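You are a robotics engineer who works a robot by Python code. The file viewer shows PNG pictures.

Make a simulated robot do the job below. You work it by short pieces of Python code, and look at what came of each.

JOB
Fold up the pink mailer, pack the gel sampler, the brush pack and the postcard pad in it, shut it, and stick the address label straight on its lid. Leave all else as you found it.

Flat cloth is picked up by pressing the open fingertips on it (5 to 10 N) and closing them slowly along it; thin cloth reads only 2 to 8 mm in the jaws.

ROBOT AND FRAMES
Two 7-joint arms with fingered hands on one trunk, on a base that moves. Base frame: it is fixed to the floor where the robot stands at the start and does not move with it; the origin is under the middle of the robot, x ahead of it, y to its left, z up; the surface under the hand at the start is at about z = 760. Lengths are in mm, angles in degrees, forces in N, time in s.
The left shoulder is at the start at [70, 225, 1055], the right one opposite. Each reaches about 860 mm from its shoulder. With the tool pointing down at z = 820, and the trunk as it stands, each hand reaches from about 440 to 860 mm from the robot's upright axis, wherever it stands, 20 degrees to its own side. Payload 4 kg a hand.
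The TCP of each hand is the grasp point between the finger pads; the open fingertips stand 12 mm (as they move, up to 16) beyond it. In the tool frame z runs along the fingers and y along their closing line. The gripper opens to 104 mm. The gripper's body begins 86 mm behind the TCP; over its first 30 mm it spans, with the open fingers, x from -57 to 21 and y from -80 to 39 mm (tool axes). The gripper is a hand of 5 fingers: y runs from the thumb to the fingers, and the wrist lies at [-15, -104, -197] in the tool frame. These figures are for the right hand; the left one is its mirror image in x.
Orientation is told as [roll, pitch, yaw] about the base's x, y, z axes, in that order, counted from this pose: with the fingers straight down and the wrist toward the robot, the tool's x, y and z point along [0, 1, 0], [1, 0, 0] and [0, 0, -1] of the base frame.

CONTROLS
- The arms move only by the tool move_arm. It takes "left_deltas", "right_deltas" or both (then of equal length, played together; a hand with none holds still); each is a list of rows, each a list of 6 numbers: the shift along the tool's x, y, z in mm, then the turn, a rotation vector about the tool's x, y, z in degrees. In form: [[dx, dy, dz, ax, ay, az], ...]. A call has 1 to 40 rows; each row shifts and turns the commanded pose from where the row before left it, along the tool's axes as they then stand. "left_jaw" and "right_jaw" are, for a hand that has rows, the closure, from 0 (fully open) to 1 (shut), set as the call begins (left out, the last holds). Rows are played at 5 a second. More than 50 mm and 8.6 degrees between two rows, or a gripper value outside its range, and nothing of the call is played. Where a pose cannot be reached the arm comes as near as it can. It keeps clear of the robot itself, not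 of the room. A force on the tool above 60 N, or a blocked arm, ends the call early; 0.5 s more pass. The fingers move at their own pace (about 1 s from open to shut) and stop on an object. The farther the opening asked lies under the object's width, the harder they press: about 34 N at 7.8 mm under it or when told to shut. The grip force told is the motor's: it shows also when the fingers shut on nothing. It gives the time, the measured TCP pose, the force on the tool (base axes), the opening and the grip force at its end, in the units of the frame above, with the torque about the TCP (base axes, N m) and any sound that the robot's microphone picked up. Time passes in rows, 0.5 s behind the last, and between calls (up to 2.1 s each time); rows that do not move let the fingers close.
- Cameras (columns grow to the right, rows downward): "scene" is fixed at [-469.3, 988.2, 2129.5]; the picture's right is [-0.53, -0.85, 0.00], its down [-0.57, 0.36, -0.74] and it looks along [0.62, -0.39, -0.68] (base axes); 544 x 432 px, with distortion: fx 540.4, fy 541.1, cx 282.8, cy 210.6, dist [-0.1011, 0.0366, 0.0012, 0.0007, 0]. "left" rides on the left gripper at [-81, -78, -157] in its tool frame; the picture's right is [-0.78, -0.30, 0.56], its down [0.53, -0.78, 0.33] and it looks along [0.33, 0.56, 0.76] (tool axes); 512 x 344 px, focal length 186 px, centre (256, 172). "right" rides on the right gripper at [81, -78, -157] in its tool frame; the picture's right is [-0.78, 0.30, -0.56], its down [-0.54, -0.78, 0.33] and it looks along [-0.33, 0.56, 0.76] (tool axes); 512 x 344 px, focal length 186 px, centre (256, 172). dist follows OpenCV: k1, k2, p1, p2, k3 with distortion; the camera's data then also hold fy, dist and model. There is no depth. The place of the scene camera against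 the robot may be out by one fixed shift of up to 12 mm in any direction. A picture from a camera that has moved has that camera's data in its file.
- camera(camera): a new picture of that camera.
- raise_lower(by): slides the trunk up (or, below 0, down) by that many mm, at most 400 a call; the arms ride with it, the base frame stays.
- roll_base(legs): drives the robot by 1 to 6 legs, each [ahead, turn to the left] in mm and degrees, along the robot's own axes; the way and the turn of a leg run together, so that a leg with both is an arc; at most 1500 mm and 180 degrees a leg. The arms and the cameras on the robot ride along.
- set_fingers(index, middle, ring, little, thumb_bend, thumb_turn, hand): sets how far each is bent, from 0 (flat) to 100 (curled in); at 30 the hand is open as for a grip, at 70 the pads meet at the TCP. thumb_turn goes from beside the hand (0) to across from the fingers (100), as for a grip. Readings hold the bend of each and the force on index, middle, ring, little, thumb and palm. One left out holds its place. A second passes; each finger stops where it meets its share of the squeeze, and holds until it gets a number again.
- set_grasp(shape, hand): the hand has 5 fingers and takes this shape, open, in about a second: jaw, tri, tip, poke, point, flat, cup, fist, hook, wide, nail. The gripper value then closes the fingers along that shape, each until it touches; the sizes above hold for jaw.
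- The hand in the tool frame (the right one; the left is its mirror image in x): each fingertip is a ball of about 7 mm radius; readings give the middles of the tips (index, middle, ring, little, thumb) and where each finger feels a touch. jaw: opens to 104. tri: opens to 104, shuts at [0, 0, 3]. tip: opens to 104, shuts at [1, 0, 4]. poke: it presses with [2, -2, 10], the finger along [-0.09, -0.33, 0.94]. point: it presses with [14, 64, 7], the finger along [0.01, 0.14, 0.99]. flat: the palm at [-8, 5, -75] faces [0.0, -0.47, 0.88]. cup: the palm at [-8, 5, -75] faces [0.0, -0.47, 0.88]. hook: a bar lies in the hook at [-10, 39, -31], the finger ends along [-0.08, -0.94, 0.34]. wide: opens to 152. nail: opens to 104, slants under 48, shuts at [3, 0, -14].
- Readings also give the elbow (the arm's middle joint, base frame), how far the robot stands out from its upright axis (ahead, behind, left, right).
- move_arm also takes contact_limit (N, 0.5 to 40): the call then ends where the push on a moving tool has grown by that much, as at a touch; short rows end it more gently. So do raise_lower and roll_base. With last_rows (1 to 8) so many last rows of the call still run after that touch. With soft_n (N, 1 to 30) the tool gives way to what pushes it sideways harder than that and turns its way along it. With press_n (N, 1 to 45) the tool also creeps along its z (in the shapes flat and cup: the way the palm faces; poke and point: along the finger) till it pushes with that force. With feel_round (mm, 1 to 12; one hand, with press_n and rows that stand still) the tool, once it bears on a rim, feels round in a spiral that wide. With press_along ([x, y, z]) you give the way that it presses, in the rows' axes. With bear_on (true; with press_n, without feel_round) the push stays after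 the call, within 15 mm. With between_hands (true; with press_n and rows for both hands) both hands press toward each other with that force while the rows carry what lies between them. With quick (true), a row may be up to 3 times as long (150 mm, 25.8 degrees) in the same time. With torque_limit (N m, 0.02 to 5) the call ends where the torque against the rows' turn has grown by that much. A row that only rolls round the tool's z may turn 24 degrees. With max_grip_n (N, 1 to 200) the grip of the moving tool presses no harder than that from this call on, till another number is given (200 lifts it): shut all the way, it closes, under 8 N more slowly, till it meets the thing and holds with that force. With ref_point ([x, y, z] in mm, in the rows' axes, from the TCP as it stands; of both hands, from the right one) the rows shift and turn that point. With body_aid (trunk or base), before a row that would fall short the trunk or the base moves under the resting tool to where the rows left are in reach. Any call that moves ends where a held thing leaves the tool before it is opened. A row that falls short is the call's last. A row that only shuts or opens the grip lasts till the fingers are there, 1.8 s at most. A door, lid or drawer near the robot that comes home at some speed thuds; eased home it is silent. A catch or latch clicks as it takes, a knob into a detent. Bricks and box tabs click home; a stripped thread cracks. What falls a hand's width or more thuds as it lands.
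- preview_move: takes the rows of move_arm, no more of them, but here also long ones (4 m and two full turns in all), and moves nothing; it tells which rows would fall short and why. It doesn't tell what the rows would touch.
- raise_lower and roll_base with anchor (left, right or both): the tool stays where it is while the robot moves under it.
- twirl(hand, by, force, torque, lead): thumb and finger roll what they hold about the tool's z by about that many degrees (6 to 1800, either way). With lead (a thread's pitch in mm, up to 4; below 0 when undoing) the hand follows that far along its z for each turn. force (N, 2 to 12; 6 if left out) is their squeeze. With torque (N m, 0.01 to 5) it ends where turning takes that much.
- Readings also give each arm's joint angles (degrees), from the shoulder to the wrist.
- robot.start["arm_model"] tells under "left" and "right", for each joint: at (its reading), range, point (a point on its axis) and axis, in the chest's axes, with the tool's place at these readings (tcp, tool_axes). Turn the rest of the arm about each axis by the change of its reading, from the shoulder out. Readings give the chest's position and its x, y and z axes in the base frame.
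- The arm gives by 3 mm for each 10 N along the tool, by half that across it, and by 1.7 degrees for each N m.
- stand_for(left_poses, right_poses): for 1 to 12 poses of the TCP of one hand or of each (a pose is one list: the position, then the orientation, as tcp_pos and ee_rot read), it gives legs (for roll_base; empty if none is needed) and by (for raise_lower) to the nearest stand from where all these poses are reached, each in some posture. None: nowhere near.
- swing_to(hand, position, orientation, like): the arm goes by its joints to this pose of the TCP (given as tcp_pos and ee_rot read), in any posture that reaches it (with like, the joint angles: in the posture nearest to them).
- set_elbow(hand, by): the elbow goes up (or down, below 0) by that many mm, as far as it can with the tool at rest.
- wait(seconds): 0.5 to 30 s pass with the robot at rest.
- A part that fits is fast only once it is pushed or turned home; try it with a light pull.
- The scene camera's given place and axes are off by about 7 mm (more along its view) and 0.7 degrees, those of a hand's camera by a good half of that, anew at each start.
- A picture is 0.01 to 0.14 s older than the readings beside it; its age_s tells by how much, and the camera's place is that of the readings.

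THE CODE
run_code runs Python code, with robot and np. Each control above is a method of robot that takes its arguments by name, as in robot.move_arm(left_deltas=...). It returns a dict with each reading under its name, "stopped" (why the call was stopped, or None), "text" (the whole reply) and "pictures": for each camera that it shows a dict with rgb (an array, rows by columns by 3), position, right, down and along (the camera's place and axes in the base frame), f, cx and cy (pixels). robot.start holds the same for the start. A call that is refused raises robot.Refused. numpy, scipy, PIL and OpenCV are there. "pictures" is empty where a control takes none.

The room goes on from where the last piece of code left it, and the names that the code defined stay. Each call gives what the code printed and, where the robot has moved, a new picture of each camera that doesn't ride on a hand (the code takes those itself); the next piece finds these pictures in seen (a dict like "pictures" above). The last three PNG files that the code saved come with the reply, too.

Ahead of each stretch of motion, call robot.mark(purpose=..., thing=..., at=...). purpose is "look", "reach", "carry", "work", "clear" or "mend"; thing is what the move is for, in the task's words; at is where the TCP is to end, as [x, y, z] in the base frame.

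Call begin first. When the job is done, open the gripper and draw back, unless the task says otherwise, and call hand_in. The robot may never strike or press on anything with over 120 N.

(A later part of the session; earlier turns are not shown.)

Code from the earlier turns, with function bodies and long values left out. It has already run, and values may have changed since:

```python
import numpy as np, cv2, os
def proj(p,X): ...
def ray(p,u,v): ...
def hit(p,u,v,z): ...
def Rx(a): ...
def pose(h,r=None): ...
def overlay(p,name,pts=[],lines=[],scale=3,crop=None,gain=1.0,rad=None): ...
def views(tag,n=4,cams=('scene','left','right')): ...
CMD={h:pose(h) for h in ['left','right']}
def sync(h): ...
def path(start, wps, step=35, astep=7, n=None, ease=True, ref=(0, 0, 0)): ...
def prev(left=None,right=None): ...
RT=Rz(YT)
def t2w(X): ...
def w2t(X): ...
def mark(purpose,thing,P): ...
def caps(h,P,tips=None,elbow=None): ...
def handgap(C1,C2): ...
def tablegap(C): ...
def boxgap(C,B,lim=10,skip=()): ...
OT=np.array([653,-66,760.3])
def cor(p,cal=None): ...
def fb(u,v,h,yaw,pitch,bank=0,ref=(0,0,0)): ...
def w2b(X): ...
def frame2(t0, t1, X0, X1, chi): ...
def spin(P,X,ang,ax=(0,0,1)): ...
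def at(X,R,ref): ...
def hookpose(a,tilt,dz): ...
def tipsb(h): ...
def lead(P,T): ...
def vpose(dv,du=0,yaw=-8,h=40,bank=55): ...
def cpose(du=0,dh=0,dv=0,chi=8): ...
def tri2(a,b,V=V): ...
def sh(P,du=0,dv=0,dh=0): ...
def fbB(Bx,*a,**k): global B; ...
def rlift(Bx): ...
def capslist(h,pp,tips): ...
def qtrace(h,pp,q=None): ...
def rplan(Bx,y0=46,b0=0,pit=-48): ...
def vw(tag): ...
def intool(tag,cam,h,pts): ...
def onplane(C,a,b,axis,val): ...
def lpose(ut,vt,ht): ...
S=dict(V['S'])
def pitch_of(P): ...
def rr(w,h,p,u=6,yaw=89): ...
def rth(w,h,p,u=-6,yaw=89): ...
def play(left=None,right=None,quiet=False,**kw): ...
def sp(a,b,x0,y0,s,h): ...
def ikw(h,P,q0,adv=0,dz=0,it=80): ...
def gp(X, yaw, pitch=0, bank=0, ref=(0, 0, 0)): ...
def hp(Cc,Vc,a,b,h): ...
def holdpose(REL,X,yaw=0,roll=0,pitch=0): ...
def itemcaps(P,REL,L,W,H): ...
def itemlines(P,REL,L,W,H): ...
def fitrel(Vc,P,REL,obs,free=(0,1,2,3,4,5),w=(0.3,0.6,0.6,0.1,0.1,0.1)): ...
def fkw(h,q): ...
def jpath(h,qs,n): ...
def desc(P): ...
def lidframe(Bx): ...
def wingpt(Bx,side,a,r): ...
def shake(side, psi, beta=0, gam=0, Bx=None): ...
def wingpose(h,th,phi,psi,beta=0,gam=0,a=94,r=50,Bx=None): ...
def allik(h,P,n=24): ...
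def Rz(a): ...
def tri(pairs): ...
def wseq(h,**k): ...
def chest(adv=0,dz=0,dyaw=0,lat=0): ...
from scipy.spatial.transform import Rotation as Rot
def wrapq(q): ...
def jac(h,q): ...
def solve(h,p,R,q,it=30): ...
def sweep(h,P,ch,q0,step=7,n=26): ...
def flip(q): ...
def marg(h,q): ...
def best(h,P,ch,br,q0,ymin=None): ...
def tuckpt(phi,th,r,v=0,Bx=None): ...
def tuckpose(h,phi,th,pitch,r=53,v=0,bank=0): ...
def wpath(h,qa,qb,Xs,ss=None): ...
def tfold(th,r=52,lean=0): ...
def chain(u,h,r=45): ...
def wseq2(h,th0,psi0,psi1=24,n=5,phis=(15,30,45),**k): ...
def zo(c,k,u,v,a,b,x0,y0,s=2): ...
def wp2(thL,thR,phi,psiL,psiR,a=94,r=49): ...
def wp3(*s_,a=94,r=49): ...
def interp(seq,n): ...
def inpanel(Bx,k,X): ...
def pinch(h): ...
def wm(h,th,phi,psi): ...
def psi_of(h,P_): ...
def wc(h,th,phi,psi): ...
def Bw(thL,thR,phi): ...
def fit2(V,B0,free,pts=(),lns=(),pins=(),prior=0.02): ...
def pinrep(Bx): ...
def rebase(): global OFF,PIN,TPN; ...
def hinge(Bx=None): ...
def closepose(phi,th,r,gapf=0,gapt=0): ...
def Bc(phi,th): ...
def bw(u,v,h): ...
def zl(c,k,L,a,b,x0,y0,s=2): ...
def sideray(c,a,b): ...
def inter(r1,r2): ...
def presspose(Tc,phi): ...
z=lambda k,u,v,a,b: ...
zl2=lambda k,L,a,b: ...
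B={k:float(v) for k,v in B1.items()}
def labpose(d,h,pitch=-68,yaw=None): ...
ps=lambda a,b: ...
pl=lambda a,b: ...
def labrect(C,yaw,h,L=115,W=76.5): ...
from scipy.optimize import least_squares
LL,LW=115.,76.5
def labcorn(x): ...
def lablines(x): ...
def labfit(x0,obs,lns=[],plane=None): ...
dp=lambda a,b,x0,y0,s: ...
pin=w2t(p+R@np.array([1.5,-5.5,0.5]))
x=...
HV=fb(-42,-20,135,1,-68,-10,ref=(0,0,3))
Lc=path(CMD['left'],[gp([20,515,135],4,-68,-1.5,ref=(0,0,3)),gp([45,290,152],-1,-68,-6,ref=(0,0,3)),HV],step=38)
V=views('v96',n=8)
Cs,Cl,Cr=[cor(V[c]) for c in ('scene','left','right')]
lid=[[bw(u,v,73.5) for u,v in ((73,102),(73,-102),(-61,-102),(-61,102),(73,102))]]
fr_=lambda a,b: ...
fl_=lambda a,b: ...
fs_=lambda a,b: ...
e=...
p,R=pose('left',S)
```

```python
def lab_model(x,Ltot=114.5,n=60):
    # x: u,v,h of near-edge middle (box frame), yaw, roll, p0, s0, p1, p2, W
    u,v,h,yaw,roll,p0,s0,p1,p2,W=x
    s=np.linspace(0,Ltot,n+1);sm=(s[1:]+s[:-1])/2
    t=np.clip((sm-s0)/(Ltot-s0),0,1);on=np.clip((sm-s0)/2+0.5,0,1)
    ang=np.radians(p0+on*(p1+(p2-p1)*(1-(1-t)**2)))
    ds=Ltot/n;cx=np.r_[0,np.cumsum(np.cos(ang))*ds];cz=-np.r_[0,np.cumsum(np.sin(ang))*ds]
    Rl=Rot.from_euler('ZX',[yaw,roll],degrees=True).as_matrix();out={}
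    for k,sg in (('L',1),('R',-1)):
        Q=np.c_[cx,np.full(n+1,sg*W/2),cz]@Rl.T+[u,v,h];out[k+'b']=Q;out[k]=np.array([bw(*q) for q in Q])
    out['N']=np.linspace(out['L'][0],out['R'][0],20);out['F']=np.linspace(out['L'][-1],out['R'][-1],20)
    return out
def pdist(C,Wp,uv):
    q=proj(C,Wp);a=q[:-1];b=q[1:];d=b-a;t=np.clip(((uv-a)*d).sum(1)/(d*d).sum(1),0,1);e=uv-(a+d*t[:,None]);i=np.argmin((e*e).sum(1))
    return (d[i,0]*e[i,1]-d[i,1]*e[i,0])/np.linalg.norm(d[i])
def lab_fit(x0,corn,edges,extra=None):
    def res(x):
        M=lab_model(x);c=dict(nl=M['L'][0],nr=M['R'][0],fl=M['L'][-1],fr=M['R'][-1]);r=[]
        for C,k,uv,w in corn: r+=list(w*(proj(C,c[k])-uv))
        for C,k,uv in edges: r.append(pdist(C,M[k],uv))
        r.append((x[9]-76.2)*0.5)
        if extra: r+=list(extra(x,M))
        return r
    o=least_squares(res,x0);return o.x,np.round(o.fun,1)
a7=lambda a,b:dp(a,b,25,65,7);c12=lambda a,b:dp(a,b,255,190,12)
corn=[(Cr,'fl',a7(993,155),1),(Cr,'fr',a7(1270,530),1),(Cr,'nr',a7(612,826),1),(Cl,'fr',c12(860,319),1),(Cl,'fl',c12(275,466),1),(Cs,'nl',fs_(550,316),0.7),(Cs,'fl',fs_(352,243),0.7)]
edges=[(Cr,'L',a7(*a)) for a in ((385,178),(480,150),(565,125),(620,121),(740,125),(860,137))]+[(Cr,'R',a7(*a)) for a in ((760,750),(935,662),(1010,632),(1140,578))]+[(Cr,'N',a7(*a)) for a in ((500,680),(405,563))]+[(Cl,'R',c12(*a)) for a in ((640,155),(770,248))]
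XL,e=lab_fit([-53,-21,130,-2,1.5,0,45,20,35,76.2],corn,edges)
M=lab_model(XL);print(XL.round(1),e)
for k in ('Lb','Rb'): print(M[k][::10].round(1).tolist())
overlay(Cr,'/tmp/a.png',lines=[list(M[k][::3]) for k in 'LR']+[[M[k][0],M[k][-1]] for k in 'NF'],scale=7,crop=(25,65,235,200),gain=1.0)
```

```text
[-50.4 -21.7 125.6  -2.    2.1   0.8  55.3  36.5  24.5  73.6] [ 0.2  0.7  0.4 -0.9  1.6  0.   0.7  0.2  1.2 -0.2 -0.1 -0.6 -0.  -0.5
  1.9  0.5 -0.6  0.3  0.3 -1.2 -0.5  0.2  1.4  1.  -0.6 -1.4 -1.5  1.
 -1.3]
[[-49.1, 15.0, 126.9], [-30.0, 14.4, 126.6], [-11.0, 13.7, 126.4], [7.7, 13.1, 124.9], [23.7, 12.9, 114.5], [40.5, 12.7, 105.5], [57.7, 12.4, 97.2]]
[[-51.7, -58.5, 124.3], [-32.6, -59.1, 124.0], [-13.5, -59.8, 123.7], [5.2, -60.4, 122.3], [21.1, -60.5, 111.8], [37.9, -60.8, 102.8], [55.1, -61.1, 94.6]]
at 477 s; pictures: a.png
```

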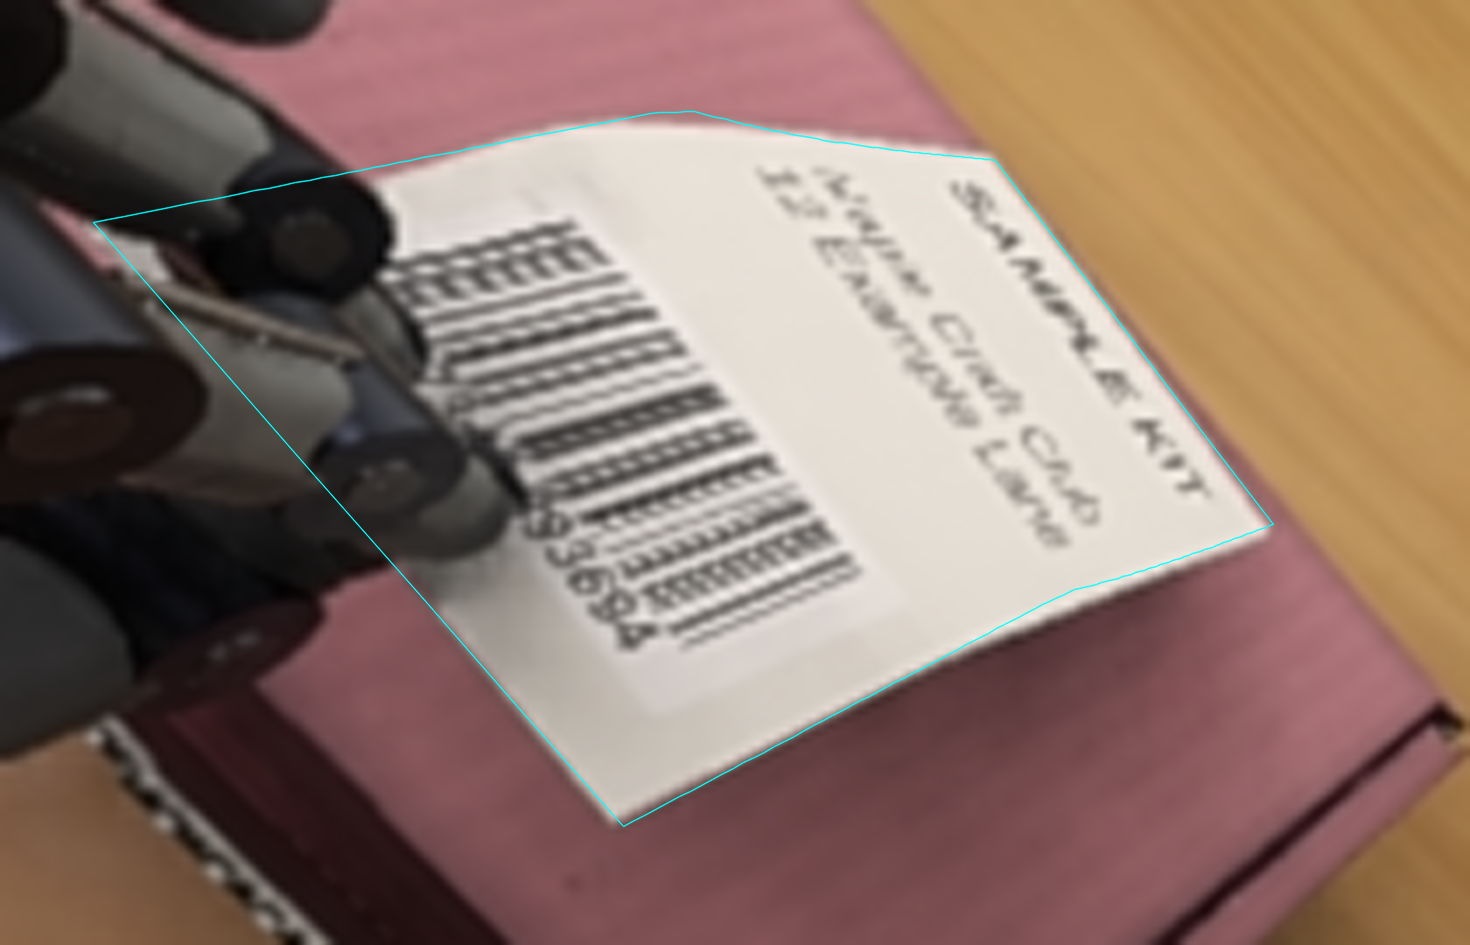

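```python
pinb=w2b(p+R@np.array([1.5,-6,0]))
def ex(x,M):
    c=(M['Lb']+M['Rb'])/2;return [0.7*(np.interp(pinb[0],c[:,0],c[:,2])-pinb[2]),(x[6]-38)*0.3]
best=None
for Lt in (112,114.5,117):
    lab_model.__defaults__=(Lt,60)
    XL,e=lab_fit([-53,-21,130,-2,1.5,-3,38,15,33,76.2],corn,edges,ex);print(Lt,XL.round(1),round(float((e**2).sum()),1),e)
lab_model.__defaults__=(114.5,60)
XL,e=lab_fit([-53,-21,130,-2,1.5,-3,38,15,33,76.2],corn,edges,ex)
M=lab_model(XL)
for k in ('Lb','Rb'): print(M[k][::10].round(1).tolist())
overlay(Cr,'/tmp/a.png',lines=[list(M[k][::3]) for k in 'LR']+[[M[k][0],M[k][-1]] for k in 'NF'],scale=7,crop=(25,65,235,200),gain=1.0)
```

```text
112 [-50.8 -22.4 129.3  -2.    2.5   5.5  38.4   2.4  25.4  73.3] 29.0 [-0.6  0.7 -0.4 -0.4  1.4 -0.5  0.4 -0.1  0.8 -0.7  0.2 -1.2  0.3 -0.6
  2.8  0.8 -1.2 -1.1 -0.4 -0.1 -0.3 -0.2  0.7  0.9 -0.3 -1.1 -0.8  1.8
 -1.5 -1.5  0.1]
114.5 [-51.2 -22.6 130.7  -1.6   2.3   8.2  37.1  -3.9  23.8  73.5] 30.1 [-0.3  0.7  0.2 -0.9  1.4 -0.5  0.6  0.4  1.  -0.1  0.3 -1.3  0.  -0.5
  2.9  0.6 -1.3 -1.1 -0.1  0.2 -0.4 -0.3  0.7  1.2 -0.5 -1.5 -0.9  1.8
 -1.3 -0.8 -0.3]
117 [-51.8 -22.8 132.6  -1.2   2.   12.7  35.1 -12.8  20.1  74. ] 35.0 [-0.2  0.6  0.7 -1.3  1.4 -0.7  0.8  0.8  1.1  0.6  0.4 -1.5 -0.2 -0.3
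  2.8  0.1 -1.3 -1.   0.2  0.6 -0.4 -0.6  0.6  1.4 -0.7 -1.8 -1.2  1.9
 -1.1  0.1 -0.9]
[[-50.2, 14.1, 132.1], [-31.4, 13.7, 129.4], [-12.5, 13.3, 126.7], [6.2, 12.9, 123.0], [24.0, 12.7, 116.1], [40.8, 12.6, 107.1], [57.1, 12.5, 97.2]]
[[-52.3, -59.3, 129.2], [-33.4, -59.8, 126.5], [-14.5, -60.2, 123.8], [4.2, -60.5, 120.1], [22.0, -60.7, 113.2], [38.8, -60.9, 104.2], [55.1, -60.9, 94.3]]
at 477 s; pictures: a.png
```

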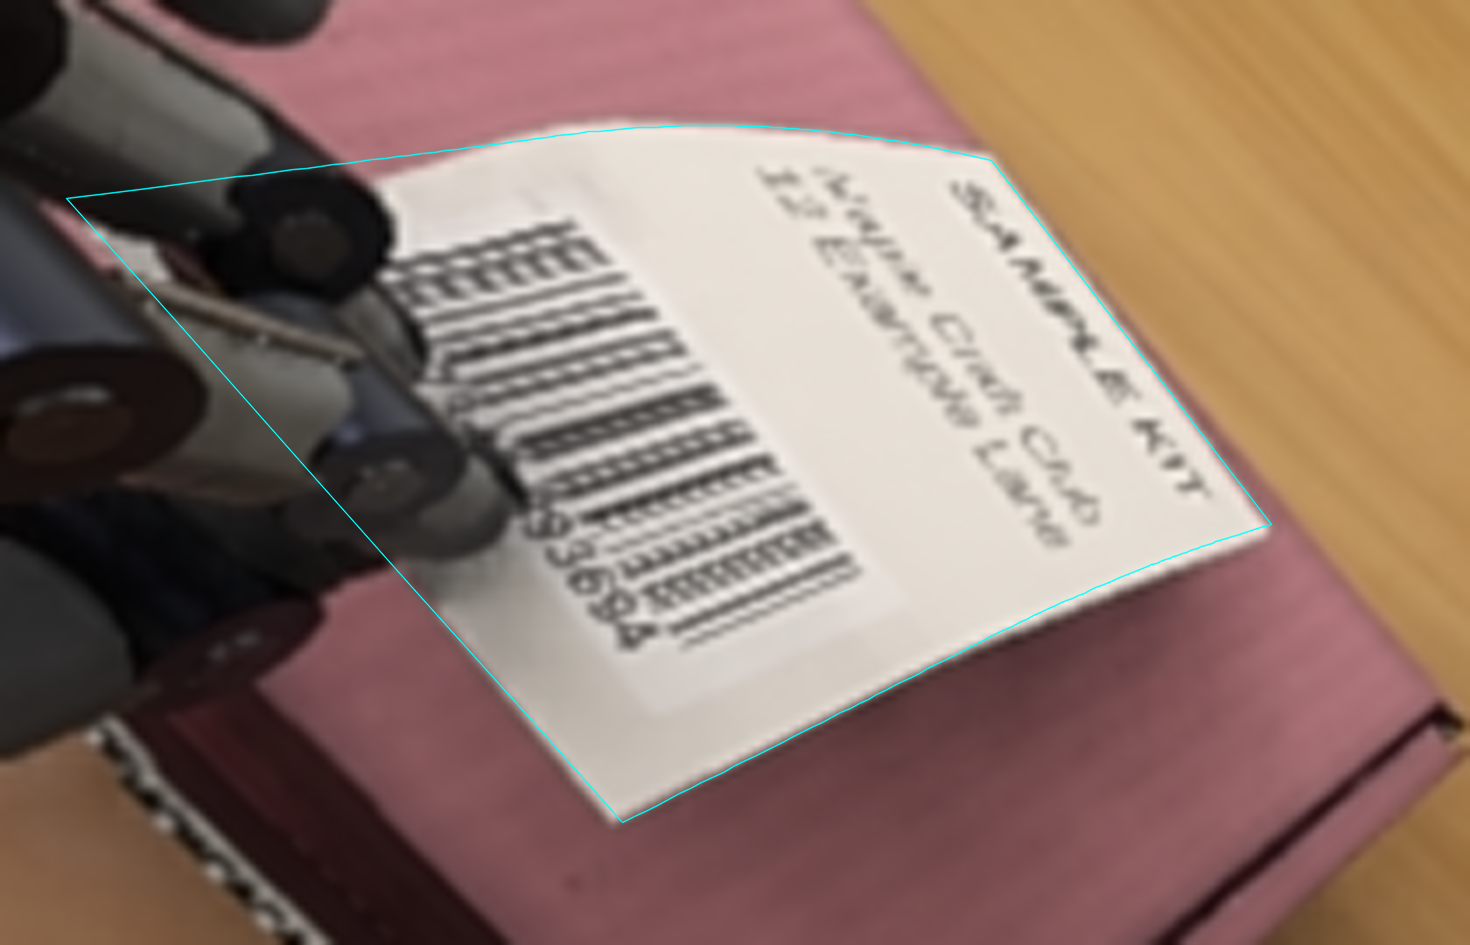

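```python
RB=RT@Rz(B['yaw'])
def xform(P,src,dst,dyaw=0,droll=0,dpitch=0):
    Q=RB@Rz(dyaw)@Rx(droll)@Rot.from_euler('y',dpitch,degrees=True).as_matrix()@RB.T
    return bw(*dst)+Q@(P[0]-bw(*src)),Q@P[1]
P1=xform(CMD['left'],(55.2,-24.2,96),(63,-18.5,81),2.1,-2.0)
print(np.round(w2b(P1[0]),1),np.round(w2b(CMD['left'][0]),1))
mark('carry','address label',P1)
r=play(path(CMD['left'],[P1],n=6)+[P1]*2)
print(S['left_finger forces'])
V=views('v97',n=8)
Cs,Cl,Cr=[cor(V[c]) for c in ('scene','left','right')]
tgt=[[bw(u,v,73.5) for u,v in ((63.2,19.7),(63.2,-56.7),(-51.2,-56.7),(-51.2,19.7),(63.2,19.7))]]
overlay(Cr,'/tmp/a.png',lines=lid+tgt,scale=6,crop=(25,25,245,250),gain=1.0)
overlay(Cl,'/tmp/c.png',lines=lid+tgt,scale=8,crop=(230,180,400,280),gain=1.4)
overlay(Cs,'/tmp/b.png',lines=lid+tgt,scale=12,crop=(300,140,385,210))
```

```text
[-37.1 -16.4 120.9] [-44.8 -19.9 136.1]
t 478.5 stopped None
  left tcp [769.2 -99.8 880.8] T [101.  -66.6 120.5] err [ 2.6  0.7 -0.4] 0.4 F [ 1.1 -0.5 -0.1] w 0.0 ff [2.9, 2.0, 0.0, 0.0, 4.1, 0.1] q [20, 0, -54, 86, -86, -51, 103]
  right tcp [ 838.7 -227.4  893.6] T [ 129.7 -209.1  133.3] err [ 0.3 -1.8 -1.7] 0.5 F [-0.1  0.3 -0.8] w 25.3 ff [0.1, 0.0, 0.1, 0.0, 0.0, 0.0] q [50, 37, -38, 95, 43, -81, 25]
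   left_mean force [-0.05, -0.1, -0.18]
   left_touch [[-3.9, -8.7, -1.2], [11.0, -3.4, 0.8], None, None, [2.0, -6.6, 0.3]]
   right_mean force [0.25, 0.29, -0.21]
   left joints allow a turn about the tool's z of [160.0, -10.0]
[2.9, 2.0, 0.0, 0.0, 4.1, 0.1]
at 479 s; pictures: scene, a.png, c.png, b.png
```

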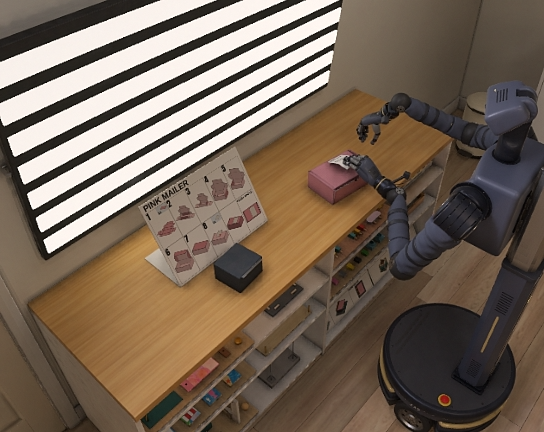

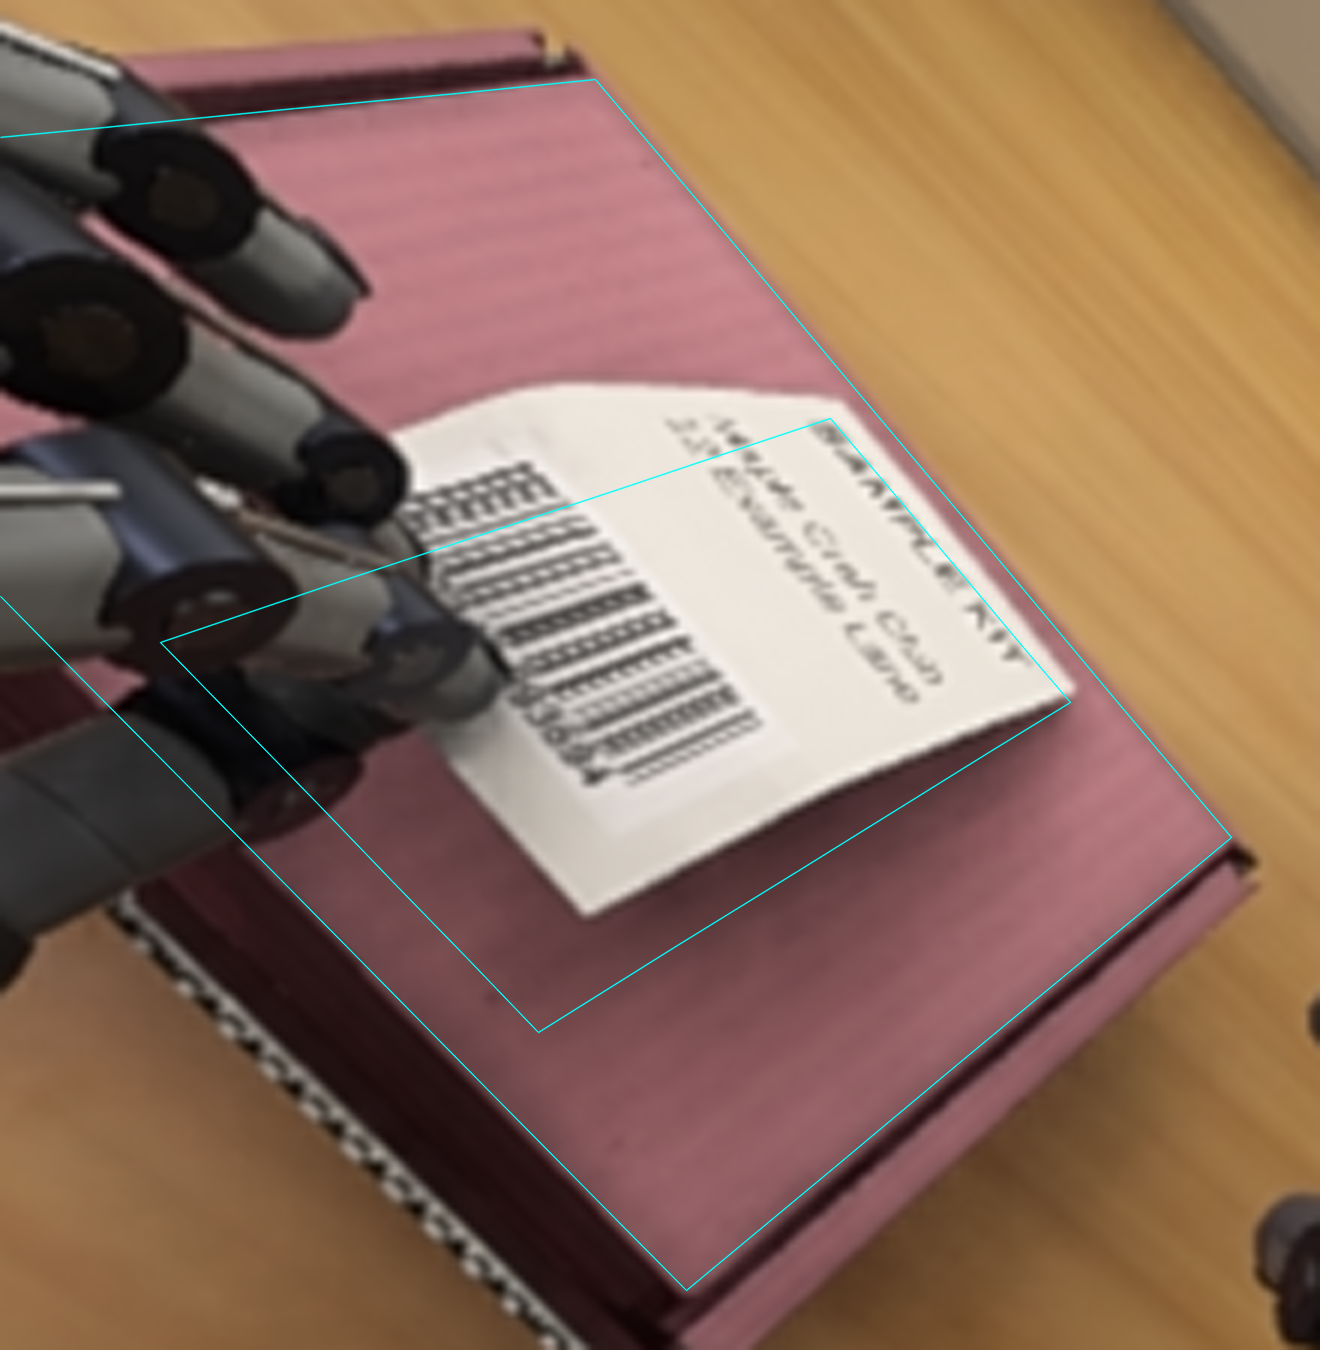

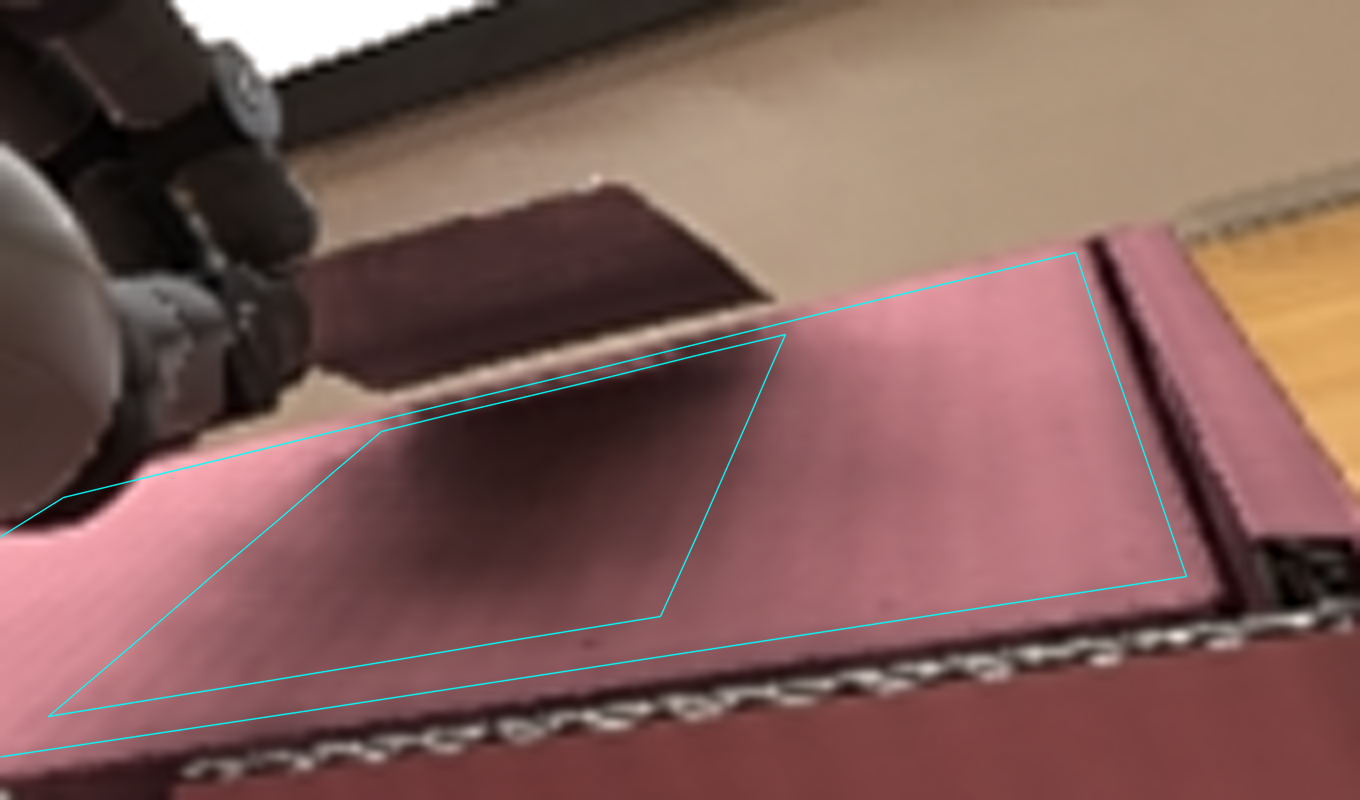

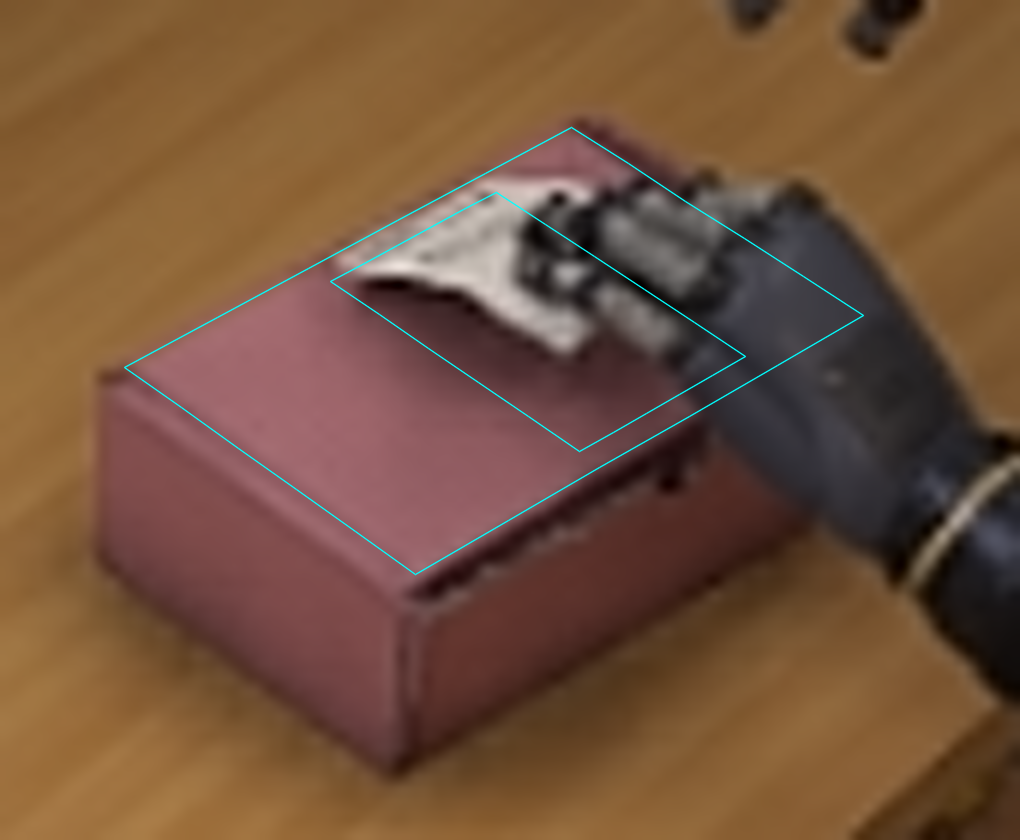

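```python
a6=lambda a,b:dp(a,b,25,25,6);c8=lambda a,b:dp(a,b,230,180,8);s12=lambda a,b:dp(a,b,300,140,12)
for n,ob in (('fl',[(Cr,a6(842,399)),(Cl,c8(380,393))]),('fr',[(Cr,a6(1079,692)),(Cl,c8(778,300))])):
    X,e=tri(ob);print(n,np.round(w2b(X),1),np.round(e,1))
for h in (80,82): print(h,[np.round(w2b(hit(Cr,*a6(*a),OT[2]+h)),1).tolist() for a in ((842,399),(1079,692))])
for h in (108,112,116): print(h,'near',[np.round(w2b(hit(Cr,*a6(*a),OT[2]+h)),1).tolist() for a in ((586,917),(432,738),(200,486))])
print('lid',[np.round(w2b(hit(Cr,*a6(*a),OT[2]+73.5)),1).tolist() for a in ((592,78),(900,440),(1228,840),(686,1292),(250,850))])
p,R=pose('left',S);print('thumb',np.round(w2b(p+R@np.array(S['left_fingertips'][4])),1))
print(boxgap(caps('left',(p,R)),B))
for dh in (-24,-26,-28):
    Pq=sh((p,R),-6,0,dh);print(dh,boxgap(caps('left',Pq),B),tablegap(caps('left',Pq)))
```

```text
fl [64.3 18.4 80.1] [0.5 0.5]
fr [ 62.9 -57.4  79.2] [0.3 0.3]
80 [[64.3, 18.9, 80.0], [62.4, -57.3, 80.0]]
82 [[62.9, 17.8, 82.0], [61.0, -57.7, 82.0]]
108 near [[-42.1, -54.0, 108.0], [-40.7, -23.5, 108.0], [-40.2, 17.9, 108.0]]
112 near [[-42.8, -55.0, 112.0], [-41.5, -25.2, 112.0], [-41.0, 15.3, 112.0]]
116 near [[-43.6, -56.1, 116.0], [-42.3, -26.9, 116.0], [-41.9, 12.7, 116.0]]
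lid [[72.6, 102.4, 73.5], [73.4, 10.2, 73.5], [71.8, -102.1, 73.5], [-61.1, -102.2, 73.5], [-61.1, -13.2, 73.5]]
thumb [-35.3 -13.6 108.4]

-24 front/thumb:7.3 lid/thumb:4.8 tuck/thumb:9 (np.float64(48.1), 'flange')
-26 front/thumb:5.3 lid/thumb:2.8 tuck/thumb:7 (np.float64(46.2), 'flange')
-28 front/thumb:3.4 lid/thumb:0.8 tuck/thumb:5 (np.float64(44.3), 'flange')
at 479 s; pictures: none, as the robot has not moved
```

```python
PT=xform(CMD['left'],(63.6,-19.5,79.6),(63.2,-18.6,73.5),1.1,-0.5)
PA=xform(CMD['left'],(63.6,-19.5,79.6),(63.2,-18.6,76.5),1.1,-0.5)
PE=sh(PT,-6.3,0,-19.5)
L=path(CMD['left'],[PA],n=3)+path(PA,[PT,sh(PT,-3.9,0,-10),PE],n=8,ease=False)+[PE]*2
mark('carry','address label',PE)
r=play(L)
print(S['left_finger forces'],S.get('sound'))
V=views('v98',n=8)
Cs,Cl,Cr=[cor(V[c]) for c in ('scene','left','right')]
overlay(Cr,'/tmp/a.png',lines=lid+tgt,scale=6,crop=(25,25,245,250),gain=1.0)
overlay(Cl,'/tmp/c.png',lines=lid+tgt,scale=8,crop=(230,160,400,260),gain=1.4)
overlay(Cs,'/tmp/b.png',lines=lid+tgt,scale=12,crop=(300,140,385,210))
```

```text
t 481.2 stopped None
  left tcp [ 763.5 -101.   855.8] T [ 95.2 -66.1  95.5] err [3.6 0.8 0.2] 0.1 F [0.4 0.2 0.3] w 0.0 ff [2.8, 2.0, 0.0, 0.0, 4.1, 0.0] q [19, -1, -55, 82, -90, -53, 109]
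  right tcp [ 838.7 -227.4  893.6] T [ 129.7 -209.1  133.3] err [ 0.3 -1.8 -1.7] 0.5 F [-0.7  1.3  0.9] w 25.3 ff [0.0, 0.0, 0.0, 0.0, 0.1, 0.0] q [50, 37, -38, 95, 43, -81, 25]
   left_mean force [0.14, 0.45, -0.04]
   left_touch [[-3.9, -8.3, -0.6], [10.7, -3.5, 0.6], None, None, [2.9, -5.7, -0.4]]
   right_mean force [-0.27, 0.27, 0.14]
   left joints allow a turn about the tool's z of [190.0, -10.0]
[2.8, 2.0, 0.0, 0.0, 4.1, 0.0] None
at 481 s; pictures: scene, a.png, c.png, b.png
```

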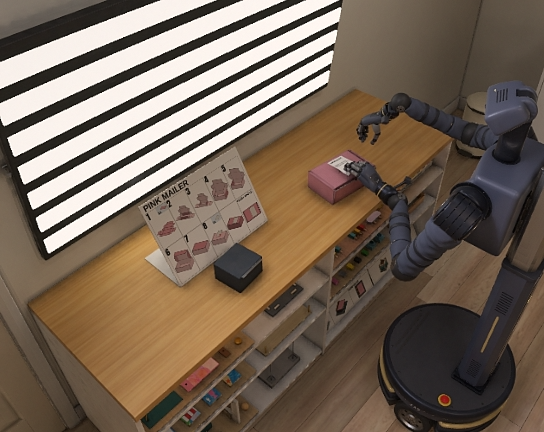

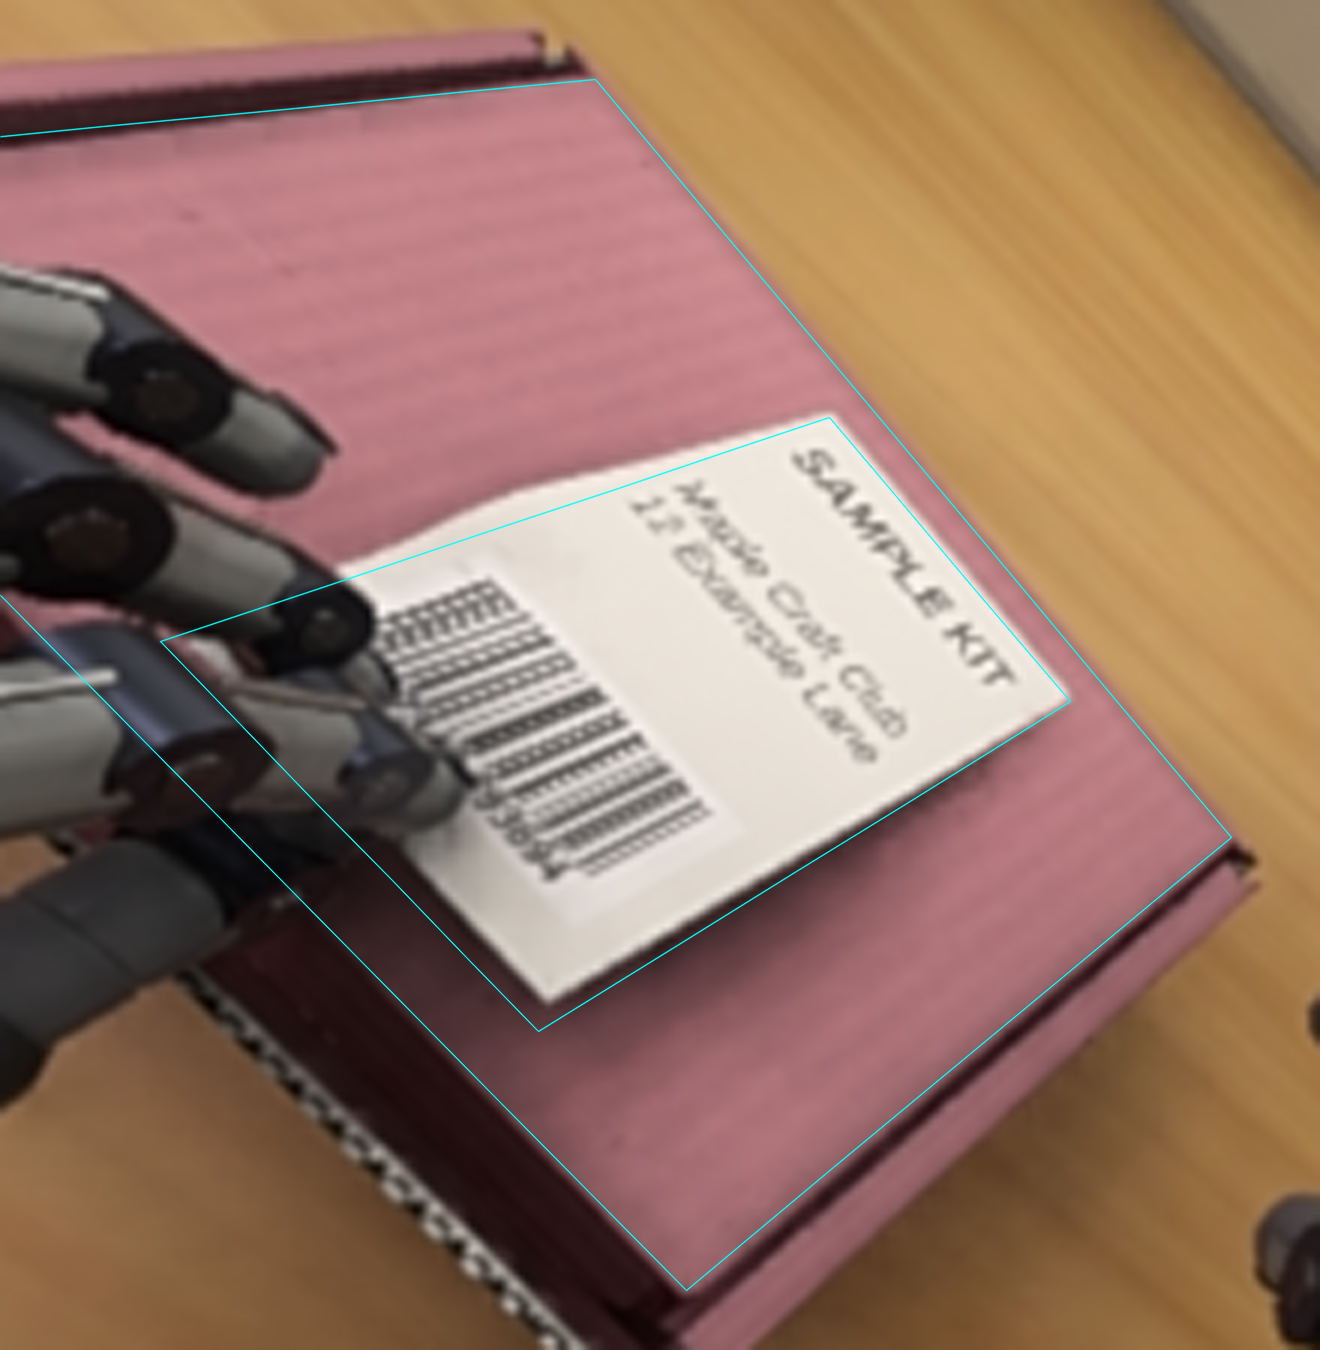

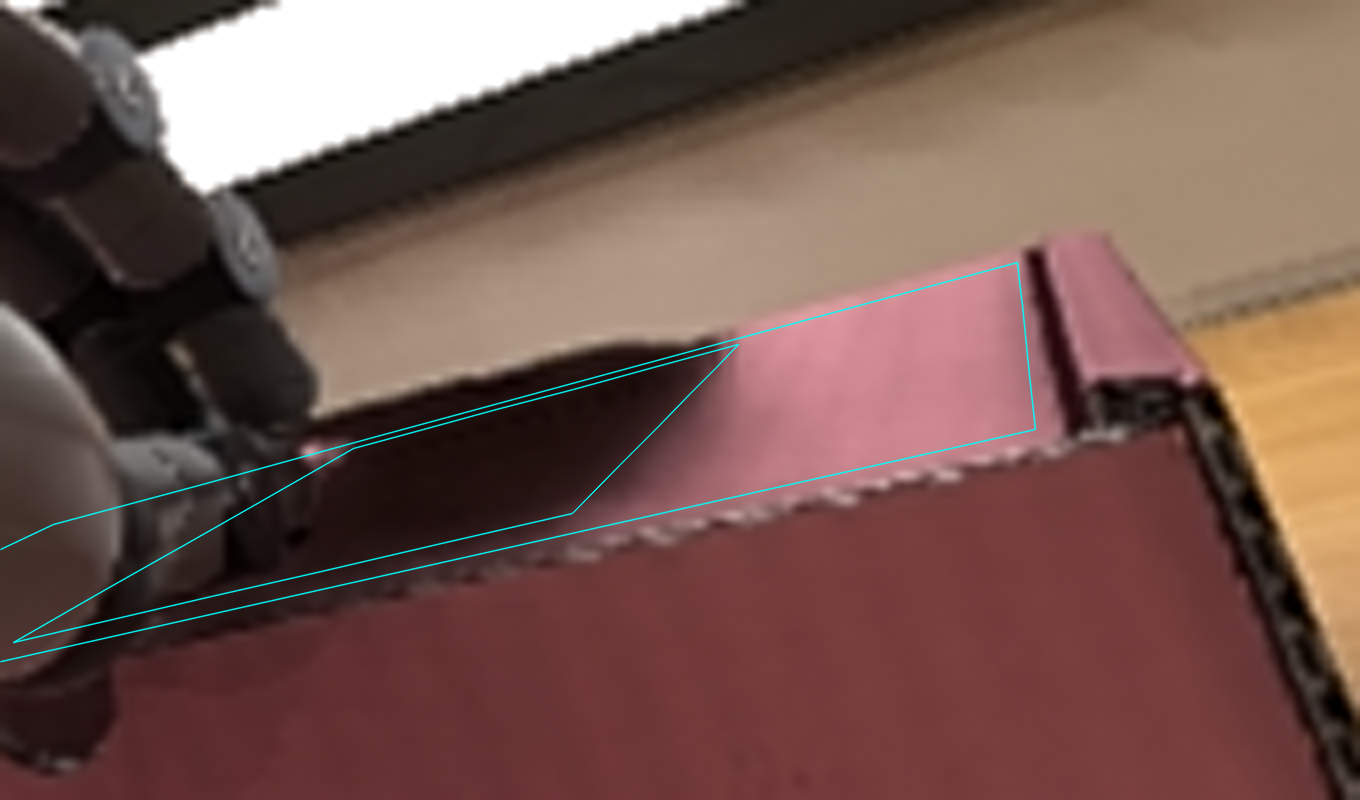

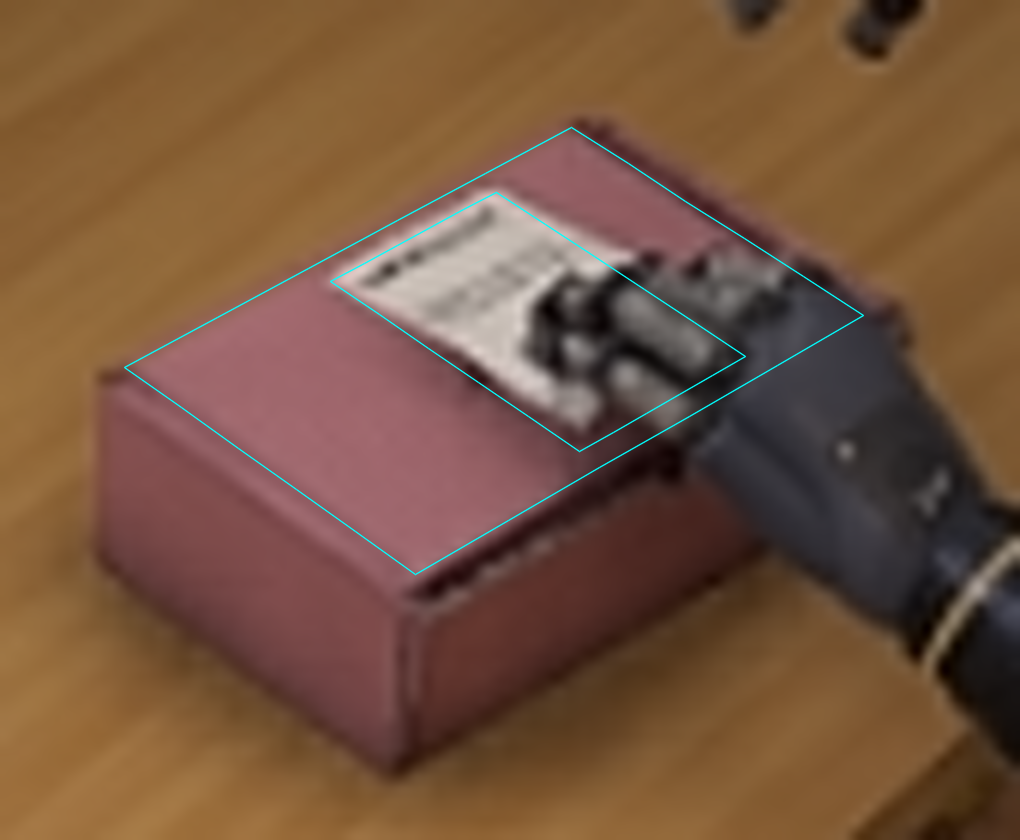

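```python
sync('right')
REFW=(-2.5,9,4)
TRs=np.array([[6,9,4],[-11,9,4],[-27,10,0],[-42,12,-12],[0,-10,3.]])
Lc_=caps('left',pose('left',S),elbow=S['left_elbow'])
for yaw in (10,20):
    H1=fb(55,-18.5,96,yaw,0,0,ref=REFW)
    Rr=path(CMD['right'],[fb(50,-60,118,yaw,0,0,ref=REFW),H1],step=25)
    print(yaw,min(handgap(Lc_,caps('right',P,TRs)) for P in Rr),[handgap(Lc_,caps('right',fb(u,-18.5,81,yaw,0,0,ref=REFW),TRs)) for u in (55,35,20,10)])
    W=[fb(u,v,81,yaw,0,0,ref=REFW) for u,v in ((55,-18.5),(-45,-18.5),(-45,6),(55,6),(55,-43),(-45,-43))]
    prev(None,Rr+path(H1,W,step=40))
print(np.array(robot.start['arm_model']['right']['range']).round(0).tolist())
```

```text
10 (np.float64(52.1), 'f2', 'thenar') [(np.float64(44.4), 'f2', 'thenar'), (np.float64(31.3), 'f2', 'thenar'), (np.float64(19.7), 'f0p', 'thenar'), (np.float64(10.4), 'f0p', 'thenar')]
preview 22 rows: every row is in reach
right fingertips at the last pose, as now bent (base frame): [[770.0, -116.0, 841.0], [775.0, -132.0, 841.0], [780.0, -147.0, 845.0], [787.0, -161.0, 857.0], [735.0, -134.0, 842.0]]
20 (np.float64(55.5), 'f2', 'thenar') [(np.float64(48.2), 'f2', 'thenar'), (np.float64(35.3), 'f0p', 'thenar'), (np.float64(21.1), 'f0p', 'thenar'), (np.float64(11.9), 'f0p', 'thenar')]
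preview 21 rows: every row is in reach
right fingertips at the last pose, as now bent (base frame): [[768.0, -115.0, 841.0], [776.0, -130.0, 841.0], [783.0, -144.0, 845.0], [792.0, -156.0, 857.0], [736.0, -139.0, 842.0]]
[[-66.0, 170.0], [-23.0, 147.0], [-147.0, 147.0], [2.0, 144.0], [-164.0, 164.0], [-115.0, 115.0], [-172.0, 172.0]]
at 481 s; pictures: scene
```

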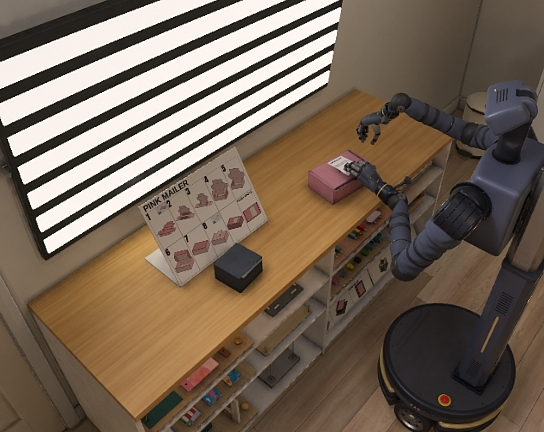

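```python
YW=10
wp=lambda u,v,h:fb(u,v,h,YW,0,0,ref=REFW)
H1=wp(54,-18.5,92)
mark('reach','address label',wp(54,-18.5,81))
r=play(None,path(CMD['right'],[fb(48,-60,118,13,0,0,ref=REFW),H1],step=25),right_jaw=0.97)
p,R=pose('right',S);print([np.round(w2b(p+R@np.array(t)),1).tolist() for t in S['right_fingertips']])
mark('work','address label',wp(54,-18.5,80))
r=play(None,path(H1,[wp(54,-18.5,77)],n=6,ease=False),contact_limit=4)
p,R=pose('right',S);print([np.round(w2b(p+R@np.array(t)),1).tolist() for t in S['right_fingertips']],S['right_finger forces'],S.get('sound'))
V=views('v99',n=6)
Cs,Cl,Cr=[cor(V[c]) for c in ('scene','left','right')]
overlay(Cr,'/tmp/a.png',lines=lid+tgt,scale=2.6,gain=1.1)
overlay(Cl,'/tmp/c.png',lines=lid+tgt,scale=8,crop=(230,160,400,260),gain=1.4)
overlay(Cs,'/tmp/b.png',lines=lid+tgt,scale=12,crop=(300,140,385,210))
```

```text
t 483.4 stopped None
  left tcp [ 763.5 -100.9  855.9] T [ 95.2 -66.   95.6] err [3.6 0.9 0.3] 0.1 F [ 0.9 -0.3  0.2] w 0.0 ff [2.8, 2.2, 0.1, 0.1, 4.2, 0.1] q [19, -1, -55, 82, -90, -53, 109]
  right tcp [848.  -89.  856.5] T [179.5 -79.6  96.2] err [0.4 1.4 0.2] 0.2 F [ 0.5 -0.1  0.6] w 2.9 ff [0.0, 0.0, 0.1, 0.0, 0.1, 0.0] q [56, 15, -48, 78, 24, -81, 40]
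   left_touch [[-4.5, -8.2, -0.5], [11.0, -3.7, 0.5], None, None, [2.4, -5.7, -0.2]]
   right joints allow a turn about the tool's z of [80.0, -90.0]
[[52.8, -9.2, 91.4], [55.0, -25.0, 92.3], [59.6, -40.5, 95.9], [64.1, -54.7, 108.3], [34.9, -18.7, 93.3]]
t 485.1 stopped stopped in row 6 (right hand): the force on the tool changed by as much as was asked; the commanded pose now lies on the row's line, as far along as the tool got
  left tcp [ 763.3 -100.9  855.9] T [ 95.  -66.   95.6] err [3.4 1.  0.3] 0.2 F [-1.   0.4  1. ] w 0.0 ff [2.7, 2.4, 0.0, 0.0, 4.4, 0.1] q [19, -1, -55, 82, -90, -53, 109]
  right tcp [848.5 -89.2 848. ] T [179.9 -80.   87.7] err [0.8 1.1 6.7] 0.2 F [-0.2  1.1  0.8] w 4.6 ff [0.0, 0.5, 0.1, 0.1, 0.0, 0.0] q [55, 15, -48, 77, 24, -80, 40]
   left_touch [[-3.6, -7.4, -1.0], [11.0, -3.1, 2.8], None, None, [1.4, -5.6, -0.2]]
   right_touch [None, [-7.7, 7.7, 11.9], None, None, None]
   right joints allow a turn about the tool's z of [80.0, -90.0]
   stopped in row 6 (right hand) the force on the tool changed by as much as was asked; the commanded pose now lies on the row's line, as far along as the tool got
[[53.0, -9.5, 84.8], [55.5, -25.3, 83.8], [60.1, -40.8, 87.4], [64.6, -55.0, 99.8], [35.3, -19.0, 84.8]] [0.0, 0.5, 0.1, 0.1, 0.0, 0.0] None
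at 485 s; pictures: scene, a.png, c.png, b.png
```

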